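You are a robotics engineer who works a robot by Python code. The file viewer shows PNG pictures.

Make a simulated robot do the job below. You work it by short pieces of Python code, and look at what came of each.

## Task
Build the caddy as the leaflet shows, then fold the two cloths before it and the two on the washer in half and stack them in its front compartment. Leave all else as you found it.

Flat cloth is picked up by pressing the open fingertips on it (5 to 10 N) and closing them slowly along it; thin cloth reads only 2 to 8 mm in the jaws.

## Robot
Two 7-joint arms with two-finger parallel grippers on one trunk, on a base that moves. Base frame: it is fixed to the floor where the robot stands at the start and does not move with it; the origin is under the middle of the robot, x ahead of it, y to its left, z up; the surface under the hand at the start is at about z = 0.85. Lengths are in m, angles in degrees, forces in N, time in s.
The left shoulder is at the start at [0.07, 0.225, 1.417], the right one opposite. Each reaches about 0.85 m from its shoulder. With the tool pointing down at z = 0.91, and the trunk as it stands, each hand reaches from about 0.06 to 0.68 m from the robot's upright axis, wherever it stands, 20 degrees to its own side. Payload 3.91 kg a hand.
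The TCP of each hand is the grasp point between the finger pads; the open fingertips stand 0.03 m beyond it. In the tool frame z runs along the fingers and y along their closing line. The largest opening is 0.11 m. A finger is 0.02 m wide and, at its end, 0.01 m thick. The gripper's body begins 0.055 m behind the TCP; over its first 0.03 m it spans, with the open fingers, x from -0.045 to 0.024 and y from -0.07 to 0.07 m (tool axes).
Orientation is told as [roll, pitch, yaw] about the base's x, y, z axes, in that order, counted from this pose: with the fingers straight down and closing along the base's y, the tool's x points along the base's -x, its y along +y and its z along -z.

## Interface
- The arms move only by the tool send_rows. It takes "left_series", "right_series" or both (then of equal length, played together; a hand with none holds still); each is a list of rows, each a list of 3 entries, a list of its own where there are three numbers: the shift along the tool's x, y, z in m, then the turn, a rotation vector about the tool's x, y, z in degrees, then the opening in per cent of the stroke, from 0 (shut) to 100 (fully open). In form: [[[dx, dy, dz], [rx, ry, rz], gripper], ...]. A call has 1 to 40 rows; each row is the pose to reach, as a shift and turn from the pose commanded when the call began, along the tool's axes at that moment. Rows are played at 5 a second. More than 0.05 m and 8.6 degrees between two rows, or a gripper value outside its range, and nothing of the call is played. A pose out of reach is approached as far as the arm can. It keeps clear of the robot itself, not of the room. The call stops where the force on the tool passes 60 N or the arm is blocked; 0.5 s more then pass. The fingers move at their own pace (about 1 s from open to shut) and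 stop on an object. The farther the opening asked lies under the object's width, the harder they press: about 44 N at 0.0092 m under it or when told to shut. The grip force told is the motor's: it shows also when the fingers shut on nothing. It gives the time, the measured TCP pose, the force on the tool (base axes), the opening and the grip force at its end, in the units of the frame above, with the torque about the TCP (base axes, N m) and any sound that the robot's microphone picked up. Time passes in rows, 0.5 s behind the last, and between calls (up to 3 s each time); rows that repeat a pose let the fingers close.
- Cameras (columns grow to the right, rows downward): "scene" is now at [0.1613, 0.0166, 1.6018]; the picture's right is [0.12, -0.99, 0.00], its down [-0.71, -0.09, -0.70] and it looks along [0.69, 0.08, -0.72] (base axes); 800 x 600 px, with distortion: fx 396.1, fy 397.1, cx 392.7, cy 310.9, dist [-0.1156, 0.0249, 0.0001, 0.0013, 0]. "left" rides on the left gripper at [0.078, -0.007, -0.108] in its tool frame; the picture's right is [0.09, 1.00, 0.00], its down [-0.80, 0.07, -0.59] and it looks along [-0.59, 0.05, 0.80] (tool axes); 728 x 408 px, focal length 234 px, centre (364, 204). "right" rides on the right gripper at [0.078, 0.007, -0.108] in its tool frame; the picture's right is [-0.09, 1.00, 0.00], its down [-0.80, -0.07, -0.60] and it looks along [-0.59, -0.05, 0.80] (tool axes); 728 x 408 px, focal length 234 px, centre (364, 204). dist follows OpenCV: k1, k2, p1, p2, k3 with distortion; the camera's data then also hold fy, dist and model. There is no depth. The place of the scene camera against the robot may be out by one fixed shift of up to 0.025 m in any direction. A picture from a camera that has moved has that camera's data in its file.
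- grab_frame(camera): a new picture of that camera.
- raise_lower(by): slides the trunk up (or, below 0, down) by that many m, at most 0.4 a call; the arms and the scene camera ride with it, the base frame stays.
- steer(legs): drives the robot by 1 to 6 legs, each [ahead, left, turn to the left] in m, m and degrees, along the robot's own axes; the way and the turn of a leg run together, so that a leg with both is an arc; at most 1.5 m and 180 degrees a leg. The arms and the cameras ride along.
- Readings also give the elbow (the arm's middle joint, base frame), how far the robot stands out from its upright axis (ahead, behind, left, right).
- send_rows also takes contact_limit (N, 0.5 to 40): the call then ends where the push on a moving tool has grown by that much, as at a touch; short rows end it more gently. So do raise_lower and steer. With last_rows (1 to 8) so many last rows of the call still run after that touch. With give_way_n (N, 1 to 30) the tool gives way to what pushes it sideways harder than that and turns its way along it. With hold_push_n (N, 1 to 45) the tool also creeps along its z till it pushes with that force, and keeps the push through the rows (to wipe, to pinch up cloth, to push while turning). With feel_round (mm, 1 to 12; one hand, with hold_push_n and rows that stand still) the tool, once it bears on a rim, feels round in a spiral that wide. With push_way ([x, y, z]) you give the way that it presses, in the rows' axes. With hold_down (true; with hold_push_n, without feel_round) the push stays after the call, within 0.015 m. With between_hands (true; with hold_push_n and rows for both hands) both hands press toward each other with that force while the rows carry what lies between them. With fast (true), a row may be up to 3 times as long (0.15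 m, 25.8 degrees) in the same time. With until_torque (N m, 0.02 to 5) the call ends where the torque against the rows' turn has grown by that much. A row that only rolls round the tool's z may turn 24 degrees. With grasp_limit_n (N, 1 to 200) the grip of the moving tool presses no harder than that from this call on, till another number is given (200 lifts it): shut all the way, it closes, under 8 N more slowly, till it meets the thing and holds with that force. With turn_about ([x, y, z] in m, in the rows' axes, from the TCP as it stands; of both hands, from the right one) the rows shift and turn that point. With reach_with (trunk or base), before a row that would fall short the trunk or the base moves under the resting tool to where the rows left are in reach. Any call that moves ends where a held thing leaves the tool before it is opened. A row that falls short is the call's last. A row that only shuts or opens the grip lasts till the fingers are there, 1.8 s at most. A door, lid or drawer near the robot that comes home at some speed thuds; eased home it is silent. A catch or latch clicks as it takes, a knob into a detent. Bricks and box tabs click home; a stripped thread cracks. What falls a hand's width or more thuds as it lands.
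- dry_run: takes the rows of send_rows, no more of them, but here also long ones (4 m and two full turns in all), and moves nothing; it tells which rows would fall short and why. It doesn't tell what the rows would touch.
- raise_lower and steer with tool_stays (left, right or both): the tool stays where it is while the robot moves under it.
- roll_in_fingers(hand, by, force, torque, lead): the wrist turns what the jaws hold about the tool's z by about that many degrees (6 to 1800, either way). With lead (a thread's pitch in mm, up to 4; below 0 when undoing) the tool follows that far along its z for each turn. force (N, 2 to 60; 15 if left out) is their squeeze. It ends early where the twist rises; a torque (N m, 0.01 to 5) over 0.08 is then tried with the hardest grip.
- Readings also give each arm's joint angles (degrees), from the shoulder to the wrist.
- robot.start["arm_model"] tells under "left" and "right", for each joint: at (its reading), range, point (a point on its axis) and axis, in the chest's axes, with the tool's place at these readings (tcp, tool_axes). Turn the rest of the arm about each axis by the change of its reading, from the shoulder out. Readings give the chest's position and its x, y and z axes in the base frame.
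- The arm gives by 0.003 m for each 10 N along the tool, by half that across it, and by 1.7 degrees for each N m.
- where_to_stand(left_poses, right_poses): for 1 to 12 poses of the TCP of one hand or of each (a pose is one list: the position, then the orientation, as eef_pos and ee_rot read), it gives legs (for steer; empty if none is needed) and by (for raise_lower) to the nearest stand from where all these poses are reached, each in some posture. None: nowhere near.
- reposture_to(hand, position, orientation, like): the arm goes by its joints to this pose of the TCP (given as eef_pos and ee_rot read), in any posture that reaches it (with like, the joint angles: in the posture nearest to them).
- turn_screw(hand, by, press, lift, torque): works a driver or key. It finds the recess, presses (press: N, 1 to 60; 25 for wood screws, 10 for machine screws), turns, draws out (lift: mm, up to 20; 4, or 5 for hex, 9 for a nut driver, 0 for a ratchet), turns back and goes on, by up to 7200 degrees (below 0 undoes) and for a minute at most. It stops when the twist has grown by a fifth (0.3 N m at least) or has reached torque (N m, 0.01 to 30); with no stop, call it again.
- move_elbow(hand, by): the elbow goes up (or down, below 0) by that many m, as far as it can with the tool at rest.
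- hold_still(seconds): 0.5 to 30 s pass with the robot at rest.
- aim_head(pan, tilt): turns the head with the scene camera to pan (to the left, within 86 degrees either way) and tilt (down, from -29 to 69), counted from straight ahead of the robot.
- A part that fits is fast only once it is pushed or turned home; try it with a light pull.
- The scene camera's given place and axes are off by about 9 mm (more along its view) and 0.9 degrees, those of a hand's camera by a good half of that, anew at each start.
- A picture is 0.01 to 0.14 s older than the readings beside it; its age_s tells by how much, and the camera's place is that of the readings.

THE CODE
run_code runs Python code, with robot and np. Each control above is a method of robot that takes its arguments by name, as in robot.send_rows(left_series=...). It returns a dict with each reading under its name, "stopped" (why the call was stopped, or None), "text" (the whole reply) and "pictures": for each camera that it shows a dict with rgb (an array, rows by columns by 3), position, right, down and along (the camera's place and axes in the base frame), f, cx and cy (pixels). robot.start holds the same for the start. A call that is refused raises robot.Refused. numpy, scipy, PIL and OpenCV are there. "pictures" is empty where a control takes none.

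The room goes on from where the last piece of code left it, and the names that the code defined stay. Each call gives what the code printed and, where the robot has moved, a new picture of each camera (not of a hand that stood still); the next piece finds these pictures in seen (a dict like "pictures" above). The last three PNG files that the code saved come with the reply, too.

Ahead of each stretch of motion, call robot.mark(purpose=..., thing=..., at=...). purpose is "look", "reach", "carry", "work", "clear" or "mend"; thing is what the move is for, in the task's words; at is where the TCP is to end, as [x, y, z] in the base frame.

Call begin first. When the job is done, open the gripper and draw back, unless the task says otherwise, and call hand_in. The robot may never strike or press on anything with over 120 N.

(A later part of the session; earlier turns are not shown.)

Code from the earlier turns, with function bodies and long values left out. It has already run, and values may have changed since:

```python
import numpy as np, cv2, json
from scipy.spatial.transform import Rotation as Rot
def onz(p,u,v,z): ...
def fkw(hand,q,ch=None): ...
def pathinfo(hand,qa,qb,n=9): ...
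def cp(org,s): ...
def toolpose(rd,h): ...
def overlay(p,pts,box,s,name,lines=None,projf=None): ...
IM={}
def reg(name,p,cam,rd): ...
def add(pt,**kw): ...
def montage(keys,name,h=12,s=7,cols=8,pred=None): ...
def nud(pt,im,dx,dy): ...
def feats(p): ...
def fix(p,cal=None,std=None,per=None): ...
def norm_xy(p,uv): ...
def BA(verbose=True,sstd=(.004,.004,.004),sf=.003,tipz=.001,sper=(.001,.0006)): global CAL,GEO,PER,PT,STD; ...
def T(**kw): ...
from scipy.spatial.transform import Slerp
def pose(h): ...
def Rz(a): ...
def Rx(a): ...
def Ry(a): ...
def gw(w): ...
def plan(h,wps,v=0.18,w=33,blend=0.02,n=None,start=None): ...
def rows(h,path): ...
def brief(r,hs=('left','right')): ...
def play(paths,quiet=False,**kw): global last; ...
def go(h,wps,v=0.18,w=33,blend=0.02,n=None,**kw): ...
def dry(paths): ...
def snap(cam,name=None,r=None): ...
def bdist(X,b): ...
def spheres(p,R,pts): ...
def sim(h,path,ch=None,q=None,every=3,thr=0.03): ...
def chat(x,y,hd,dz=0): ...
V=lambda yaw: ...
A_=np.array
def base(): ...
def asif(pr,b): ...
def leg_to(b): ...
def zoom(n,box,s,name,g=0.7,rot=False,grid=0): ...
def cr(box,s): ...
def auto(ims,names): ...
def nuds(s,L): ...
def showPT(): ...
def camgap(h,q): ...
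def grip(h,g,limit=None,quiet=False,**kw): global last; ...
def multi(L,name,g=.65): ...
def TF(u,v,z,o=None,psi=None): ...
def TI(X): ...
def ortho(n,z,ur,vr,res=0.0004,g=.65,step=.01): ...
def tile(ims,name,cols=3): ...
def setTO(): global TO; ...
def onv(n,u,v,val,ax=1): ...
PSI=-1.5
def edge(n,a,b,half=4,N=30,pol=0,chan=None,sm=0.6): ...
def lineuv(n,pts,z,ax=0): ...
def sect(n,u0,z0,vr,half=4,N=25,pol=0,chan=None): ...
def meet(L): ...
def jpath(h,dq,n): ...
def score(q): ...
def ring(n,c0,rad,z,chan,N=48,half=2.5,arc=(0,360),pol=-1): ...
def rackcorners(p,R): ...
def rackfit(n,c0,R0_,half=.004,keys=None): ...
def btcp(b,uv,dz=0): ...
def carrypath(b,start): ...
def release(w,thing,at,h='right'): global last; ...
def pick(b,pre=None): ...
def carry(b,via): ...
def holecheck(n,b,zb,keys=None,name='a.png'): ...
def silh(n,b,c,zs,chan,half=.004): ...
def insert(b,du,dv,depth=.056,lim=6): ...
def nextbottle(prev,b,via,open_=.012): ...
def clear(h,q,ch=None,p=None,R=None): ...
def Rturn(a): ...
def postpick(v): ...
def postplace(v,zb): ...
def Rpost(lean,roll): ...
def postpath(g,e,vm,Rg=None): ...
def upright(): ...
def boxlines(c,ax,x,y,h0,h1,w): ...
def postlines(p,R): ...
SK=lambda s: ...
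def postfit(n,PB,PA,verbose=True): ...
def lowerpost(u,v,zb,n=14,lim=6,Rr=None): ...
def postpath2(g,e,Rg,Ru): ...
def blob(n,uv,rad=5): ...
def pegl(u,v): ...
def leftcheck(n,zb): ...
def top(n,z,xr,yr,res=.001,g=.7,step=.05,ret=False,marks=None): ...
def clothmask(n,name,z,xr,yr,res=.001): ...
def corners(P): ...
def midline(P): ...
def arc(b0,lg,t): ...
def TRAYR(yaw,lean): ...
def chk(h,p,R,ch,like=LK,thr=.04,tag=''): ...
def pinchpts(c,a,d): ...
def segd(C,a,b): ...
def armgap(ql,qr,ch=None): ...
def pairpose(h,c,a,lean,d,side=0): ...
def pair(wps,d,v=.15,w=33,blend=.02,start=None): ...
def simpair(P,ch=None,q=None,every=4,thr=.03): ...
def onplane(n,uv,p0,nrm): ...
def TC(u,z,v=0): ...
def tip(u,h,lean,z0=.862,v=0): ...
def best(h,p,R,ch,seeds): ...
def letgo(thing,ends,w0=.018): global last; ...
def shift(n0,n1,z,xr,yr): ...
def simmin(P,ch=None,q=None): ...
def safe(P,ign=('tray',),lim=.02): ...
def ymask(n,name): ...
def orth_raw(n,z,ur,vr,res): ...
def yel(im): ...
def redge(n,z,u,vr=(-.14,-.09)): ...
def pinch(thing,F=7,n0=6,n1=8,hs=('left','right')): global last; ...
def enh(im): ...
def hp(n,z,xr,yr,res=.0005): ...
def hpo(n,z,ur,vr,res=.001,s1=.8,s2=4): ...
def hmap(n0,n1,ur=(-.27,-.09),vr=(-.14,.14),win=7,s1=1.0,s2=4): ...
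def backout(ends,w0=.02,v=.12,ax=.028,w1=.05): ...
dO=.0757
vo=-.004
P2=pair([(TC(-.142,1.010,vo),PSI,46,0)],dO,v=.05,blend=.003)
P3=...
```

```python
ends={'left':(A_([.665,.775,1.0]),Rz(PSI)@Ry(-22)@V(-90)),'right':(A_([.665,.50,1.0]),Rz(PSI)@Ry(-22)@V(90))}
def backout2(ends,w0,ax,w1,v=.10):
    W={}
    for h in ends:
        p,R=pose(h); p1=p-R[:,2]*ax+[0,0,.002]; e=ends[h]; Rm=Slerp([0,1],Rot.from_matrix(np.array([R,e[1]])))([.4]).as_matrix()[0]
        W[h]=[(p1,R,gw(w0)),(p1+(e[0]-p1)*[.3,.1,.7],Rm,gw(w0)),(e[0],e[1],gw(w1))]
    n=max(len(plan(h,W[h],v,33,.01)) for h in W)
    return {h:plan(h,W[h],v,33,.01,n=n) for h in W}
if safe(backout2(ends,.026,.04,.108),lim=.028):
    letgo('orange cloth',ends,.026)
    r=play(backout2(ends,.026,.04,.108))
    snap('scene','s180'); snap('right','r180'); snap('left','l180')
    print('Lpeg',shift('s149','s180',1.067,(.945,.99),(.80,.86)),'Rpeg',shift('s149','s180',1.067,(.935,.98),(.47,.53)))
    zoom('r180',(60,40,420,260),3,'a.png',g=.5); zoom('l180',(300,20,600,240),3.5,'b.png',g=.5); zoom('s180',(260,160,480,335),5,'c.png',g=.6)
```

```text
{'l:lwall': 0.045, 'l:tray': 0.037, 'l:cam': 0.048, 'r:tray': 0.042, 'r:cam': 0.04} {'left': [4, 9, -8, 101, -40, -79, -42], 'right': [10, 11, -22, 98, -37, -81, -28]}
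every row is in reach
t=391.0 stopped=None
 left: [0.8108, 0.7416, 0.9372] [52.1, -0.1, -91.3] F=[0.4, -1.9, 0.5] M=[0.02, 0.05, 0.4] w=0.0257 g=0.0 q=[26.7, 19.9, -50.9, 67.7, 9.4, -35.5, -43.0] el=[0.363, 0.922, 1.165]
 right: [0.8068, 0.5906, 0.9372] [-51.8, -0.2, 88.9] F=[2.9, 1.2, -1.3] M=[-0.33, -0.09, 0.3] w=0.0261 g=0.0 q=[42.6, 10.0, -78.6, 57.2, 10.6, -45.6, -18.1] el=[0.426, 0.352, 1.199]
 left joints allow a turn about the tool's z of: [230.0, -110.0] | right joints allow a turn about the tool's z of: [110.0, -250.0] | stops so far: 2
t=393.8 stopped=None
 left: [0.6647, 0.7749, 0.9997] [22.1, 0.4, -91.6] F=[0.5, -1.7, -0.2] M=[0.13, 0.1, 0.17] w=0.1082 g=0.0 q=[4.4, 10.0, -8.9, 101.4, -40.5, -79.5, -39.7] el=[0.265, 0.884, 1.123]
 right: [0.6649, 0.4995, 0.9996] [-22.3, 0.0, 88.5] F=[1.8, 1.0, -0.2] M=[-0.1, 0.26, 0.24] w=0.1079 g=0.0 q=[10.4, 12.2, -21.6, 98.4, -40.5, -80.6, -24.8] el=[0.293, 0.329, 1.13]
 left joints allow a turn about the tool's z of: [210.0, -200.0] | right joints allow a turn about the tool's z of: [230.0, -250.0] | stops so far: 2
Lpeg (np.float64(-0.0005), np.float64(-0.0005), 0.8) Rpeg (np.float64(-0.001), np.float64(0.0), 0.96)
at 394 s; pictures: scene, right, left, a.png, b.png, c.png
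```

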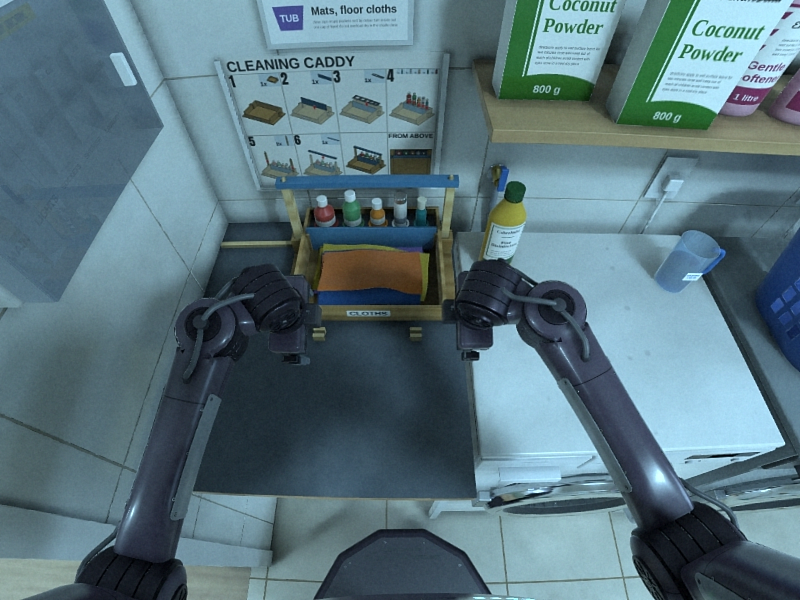

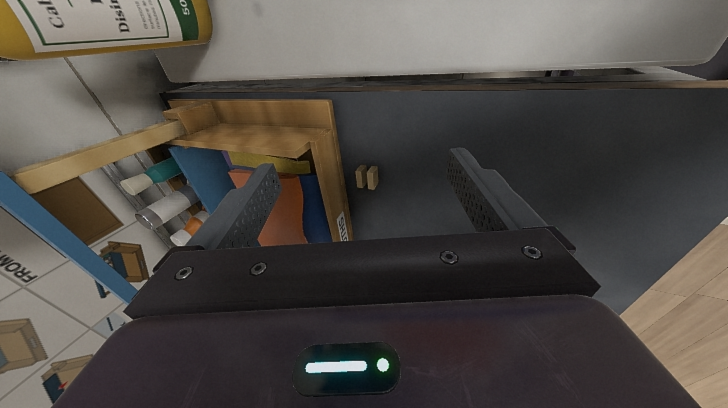

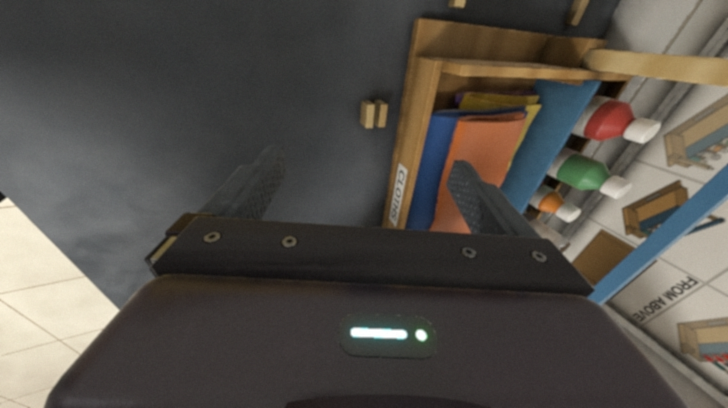

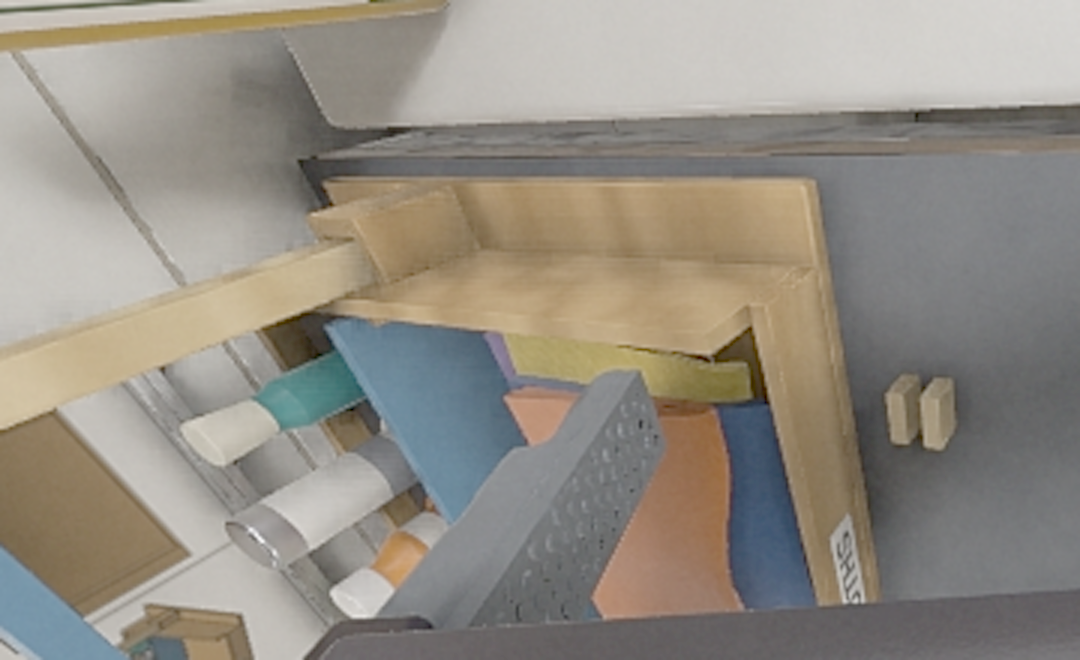

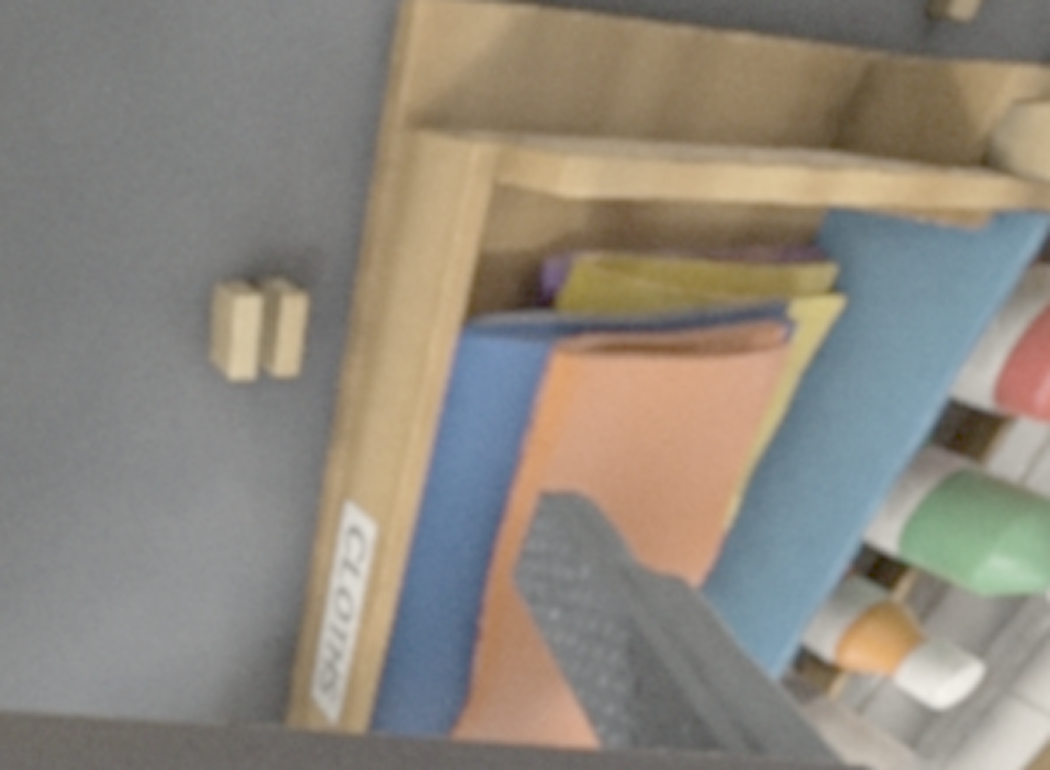

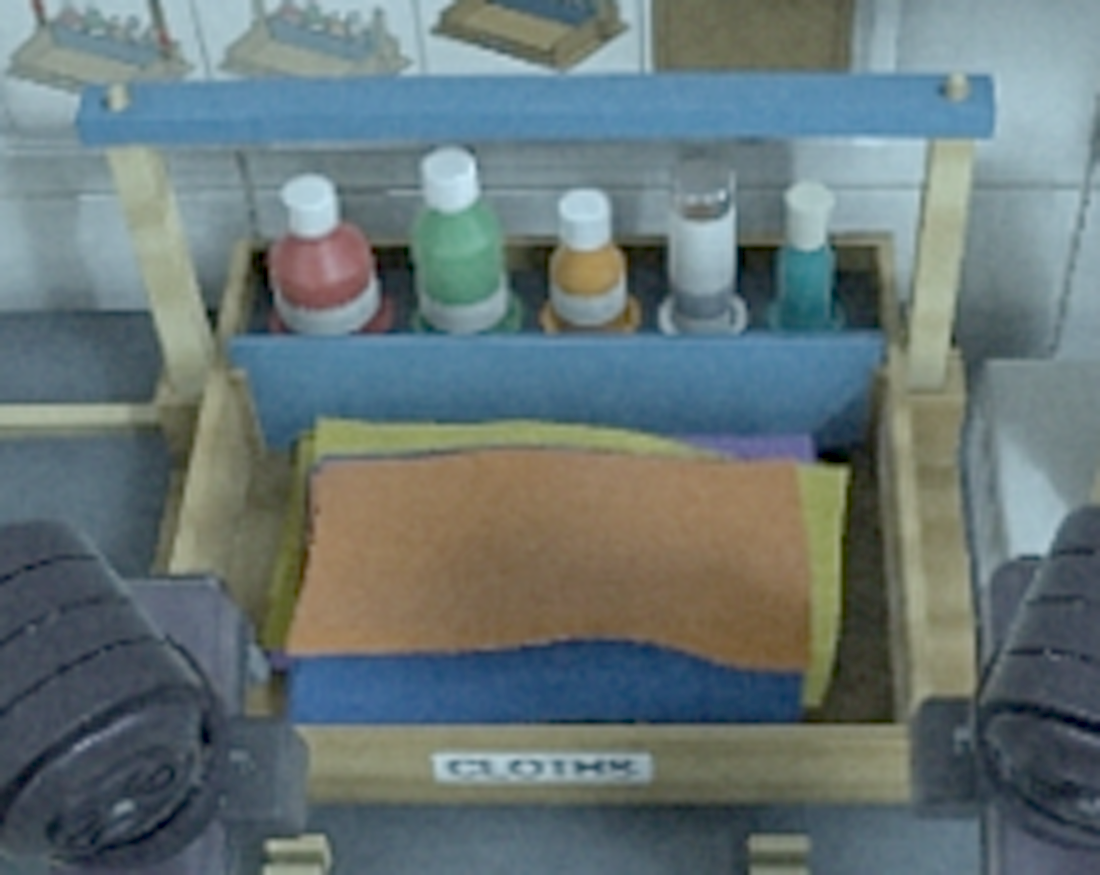

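```python
last=robot.hold_still(seconds=3); brief(last)
snap('scene','s181'); snap('left','l181')
print('change over 3 s',float(np.abs(cv2.GaussianBlur(IM['s181']['rgb'],(0,0),2).astype(float)-cv2.GaussianBlur(IM['s180']['rgb'],(0,0),2))[170:325,270:465].max()))
tile([ortho(n,.902,(-.29,-.06),(-.17,.17),.0006,step=.02) for n in ('s181','l181')],'a.png',2)
zoom('s181',(205,45,460,200),4.5,'b.png',g=.7)
tile([top(n,.85,(.42,1.08),(-.2,1.08),.0012,step=.1) for n in ('s0','s172')],'c.png',1)
```

```text
t=396.8 stopped=None
 left: [0.6647, 0.7748, 1.0] [22.2, 0.4, -91.5] F=[0.4, -1.7, -0.3] M=[0.13, 0.09, 0.16] w=0.1082 g=0.0 q=[4.4, 10.1, -9.0, 101.4, -40.5, -79.5, -39.7] el=[0.265, 0.884, 1.123]
 right: [0.6646, 0.4999, 1.0001] [-22.3, 0.1, 88.5] F=[1.8, 1.0, -0.2] M=[-0.11, 0.23, 0.23] w=0.1079 g=0.0 q=[10.4, 12.2, -21.7, 98.4, -40.5, -80.7, -24.8] el=[0.293, 0.329, 1.13]
 stops so far: 2
change over 3 s 10.0
at 397 s; pictures: scene, a.png, b.png, c.png
```

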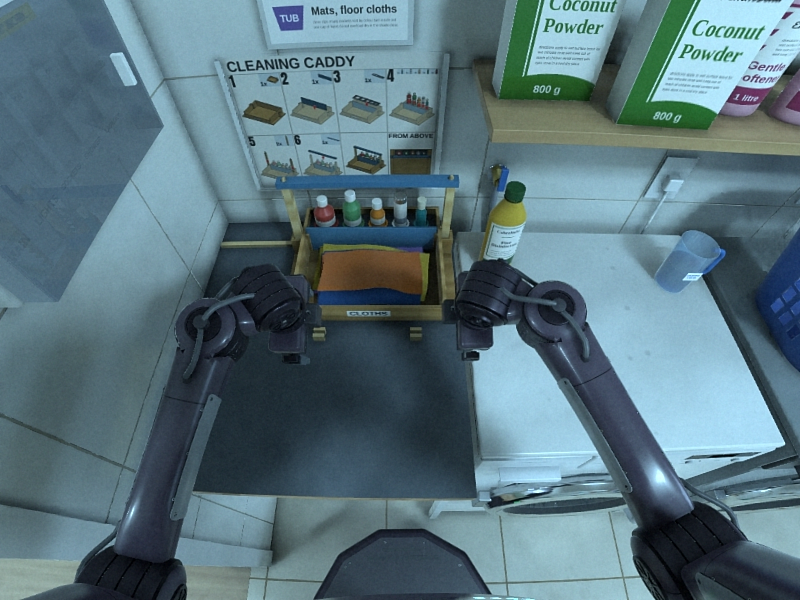

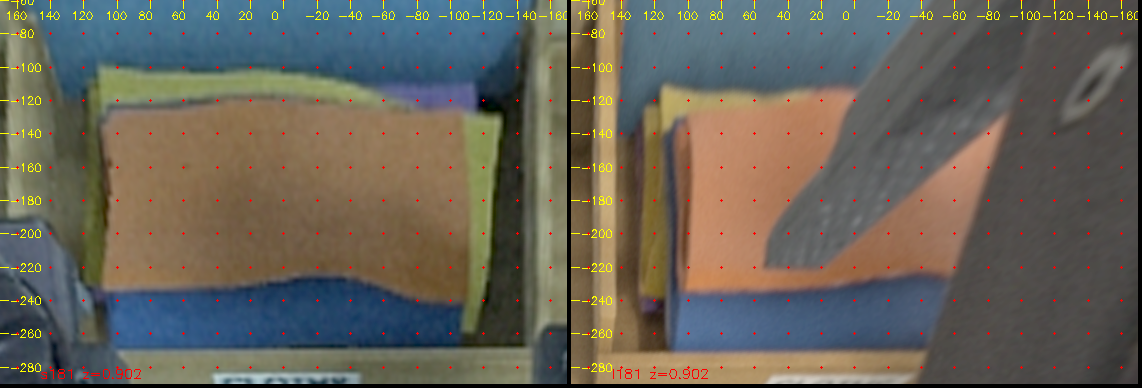

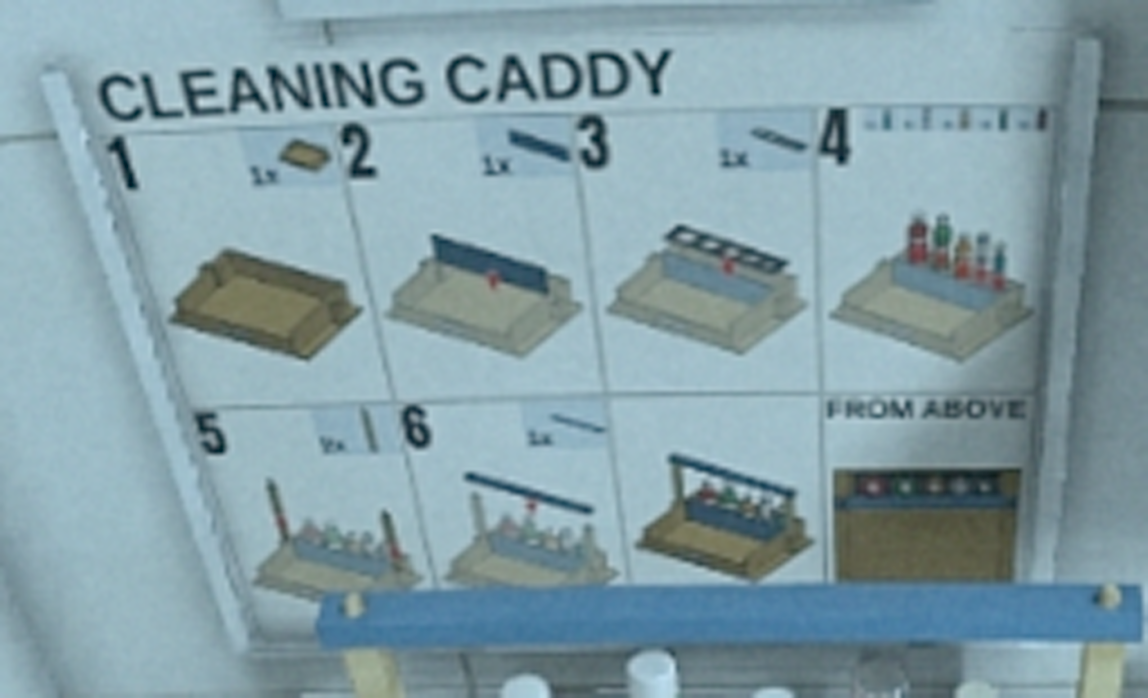

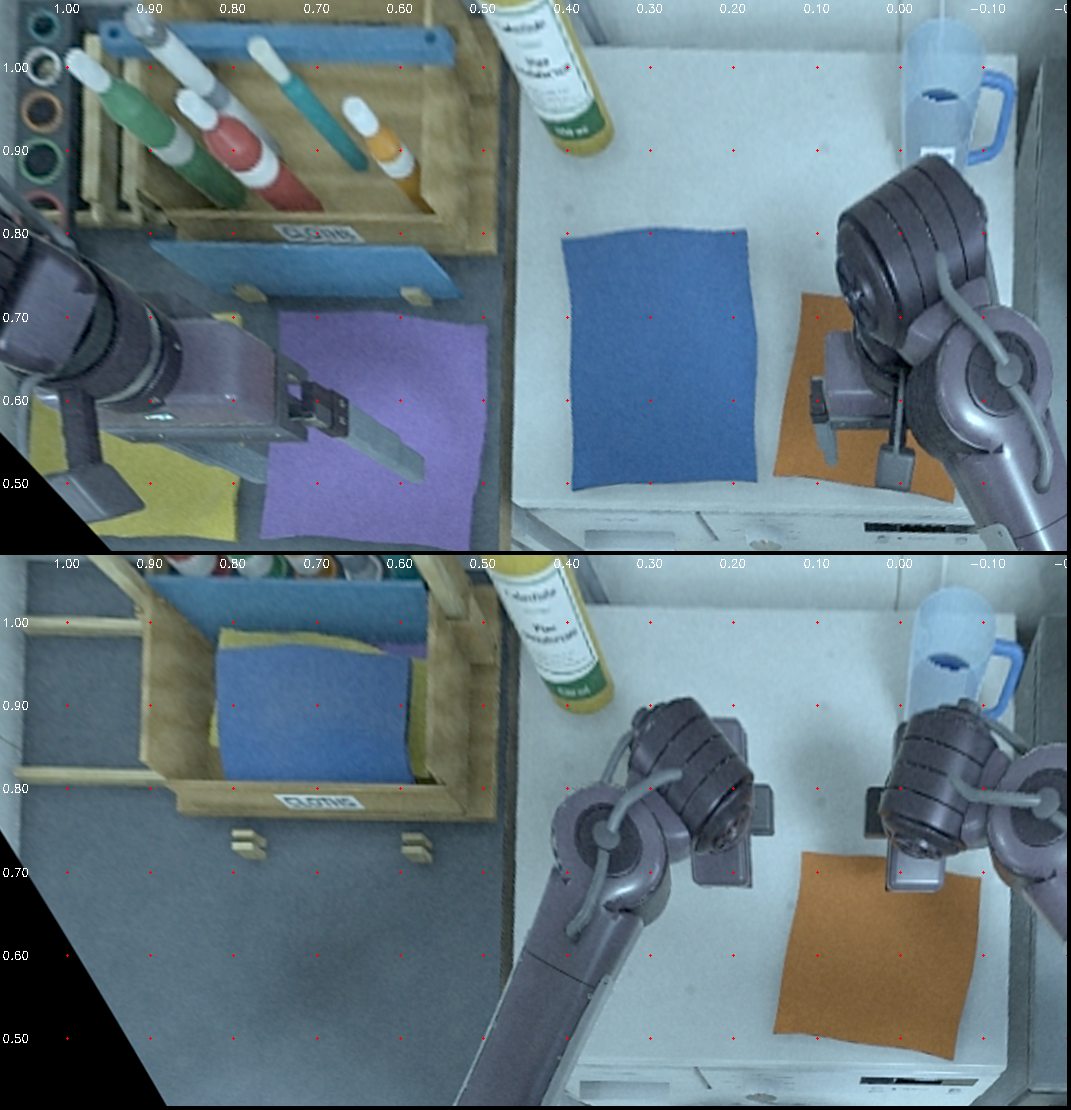

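Request:
hand_in()

```text
Handed in.
```

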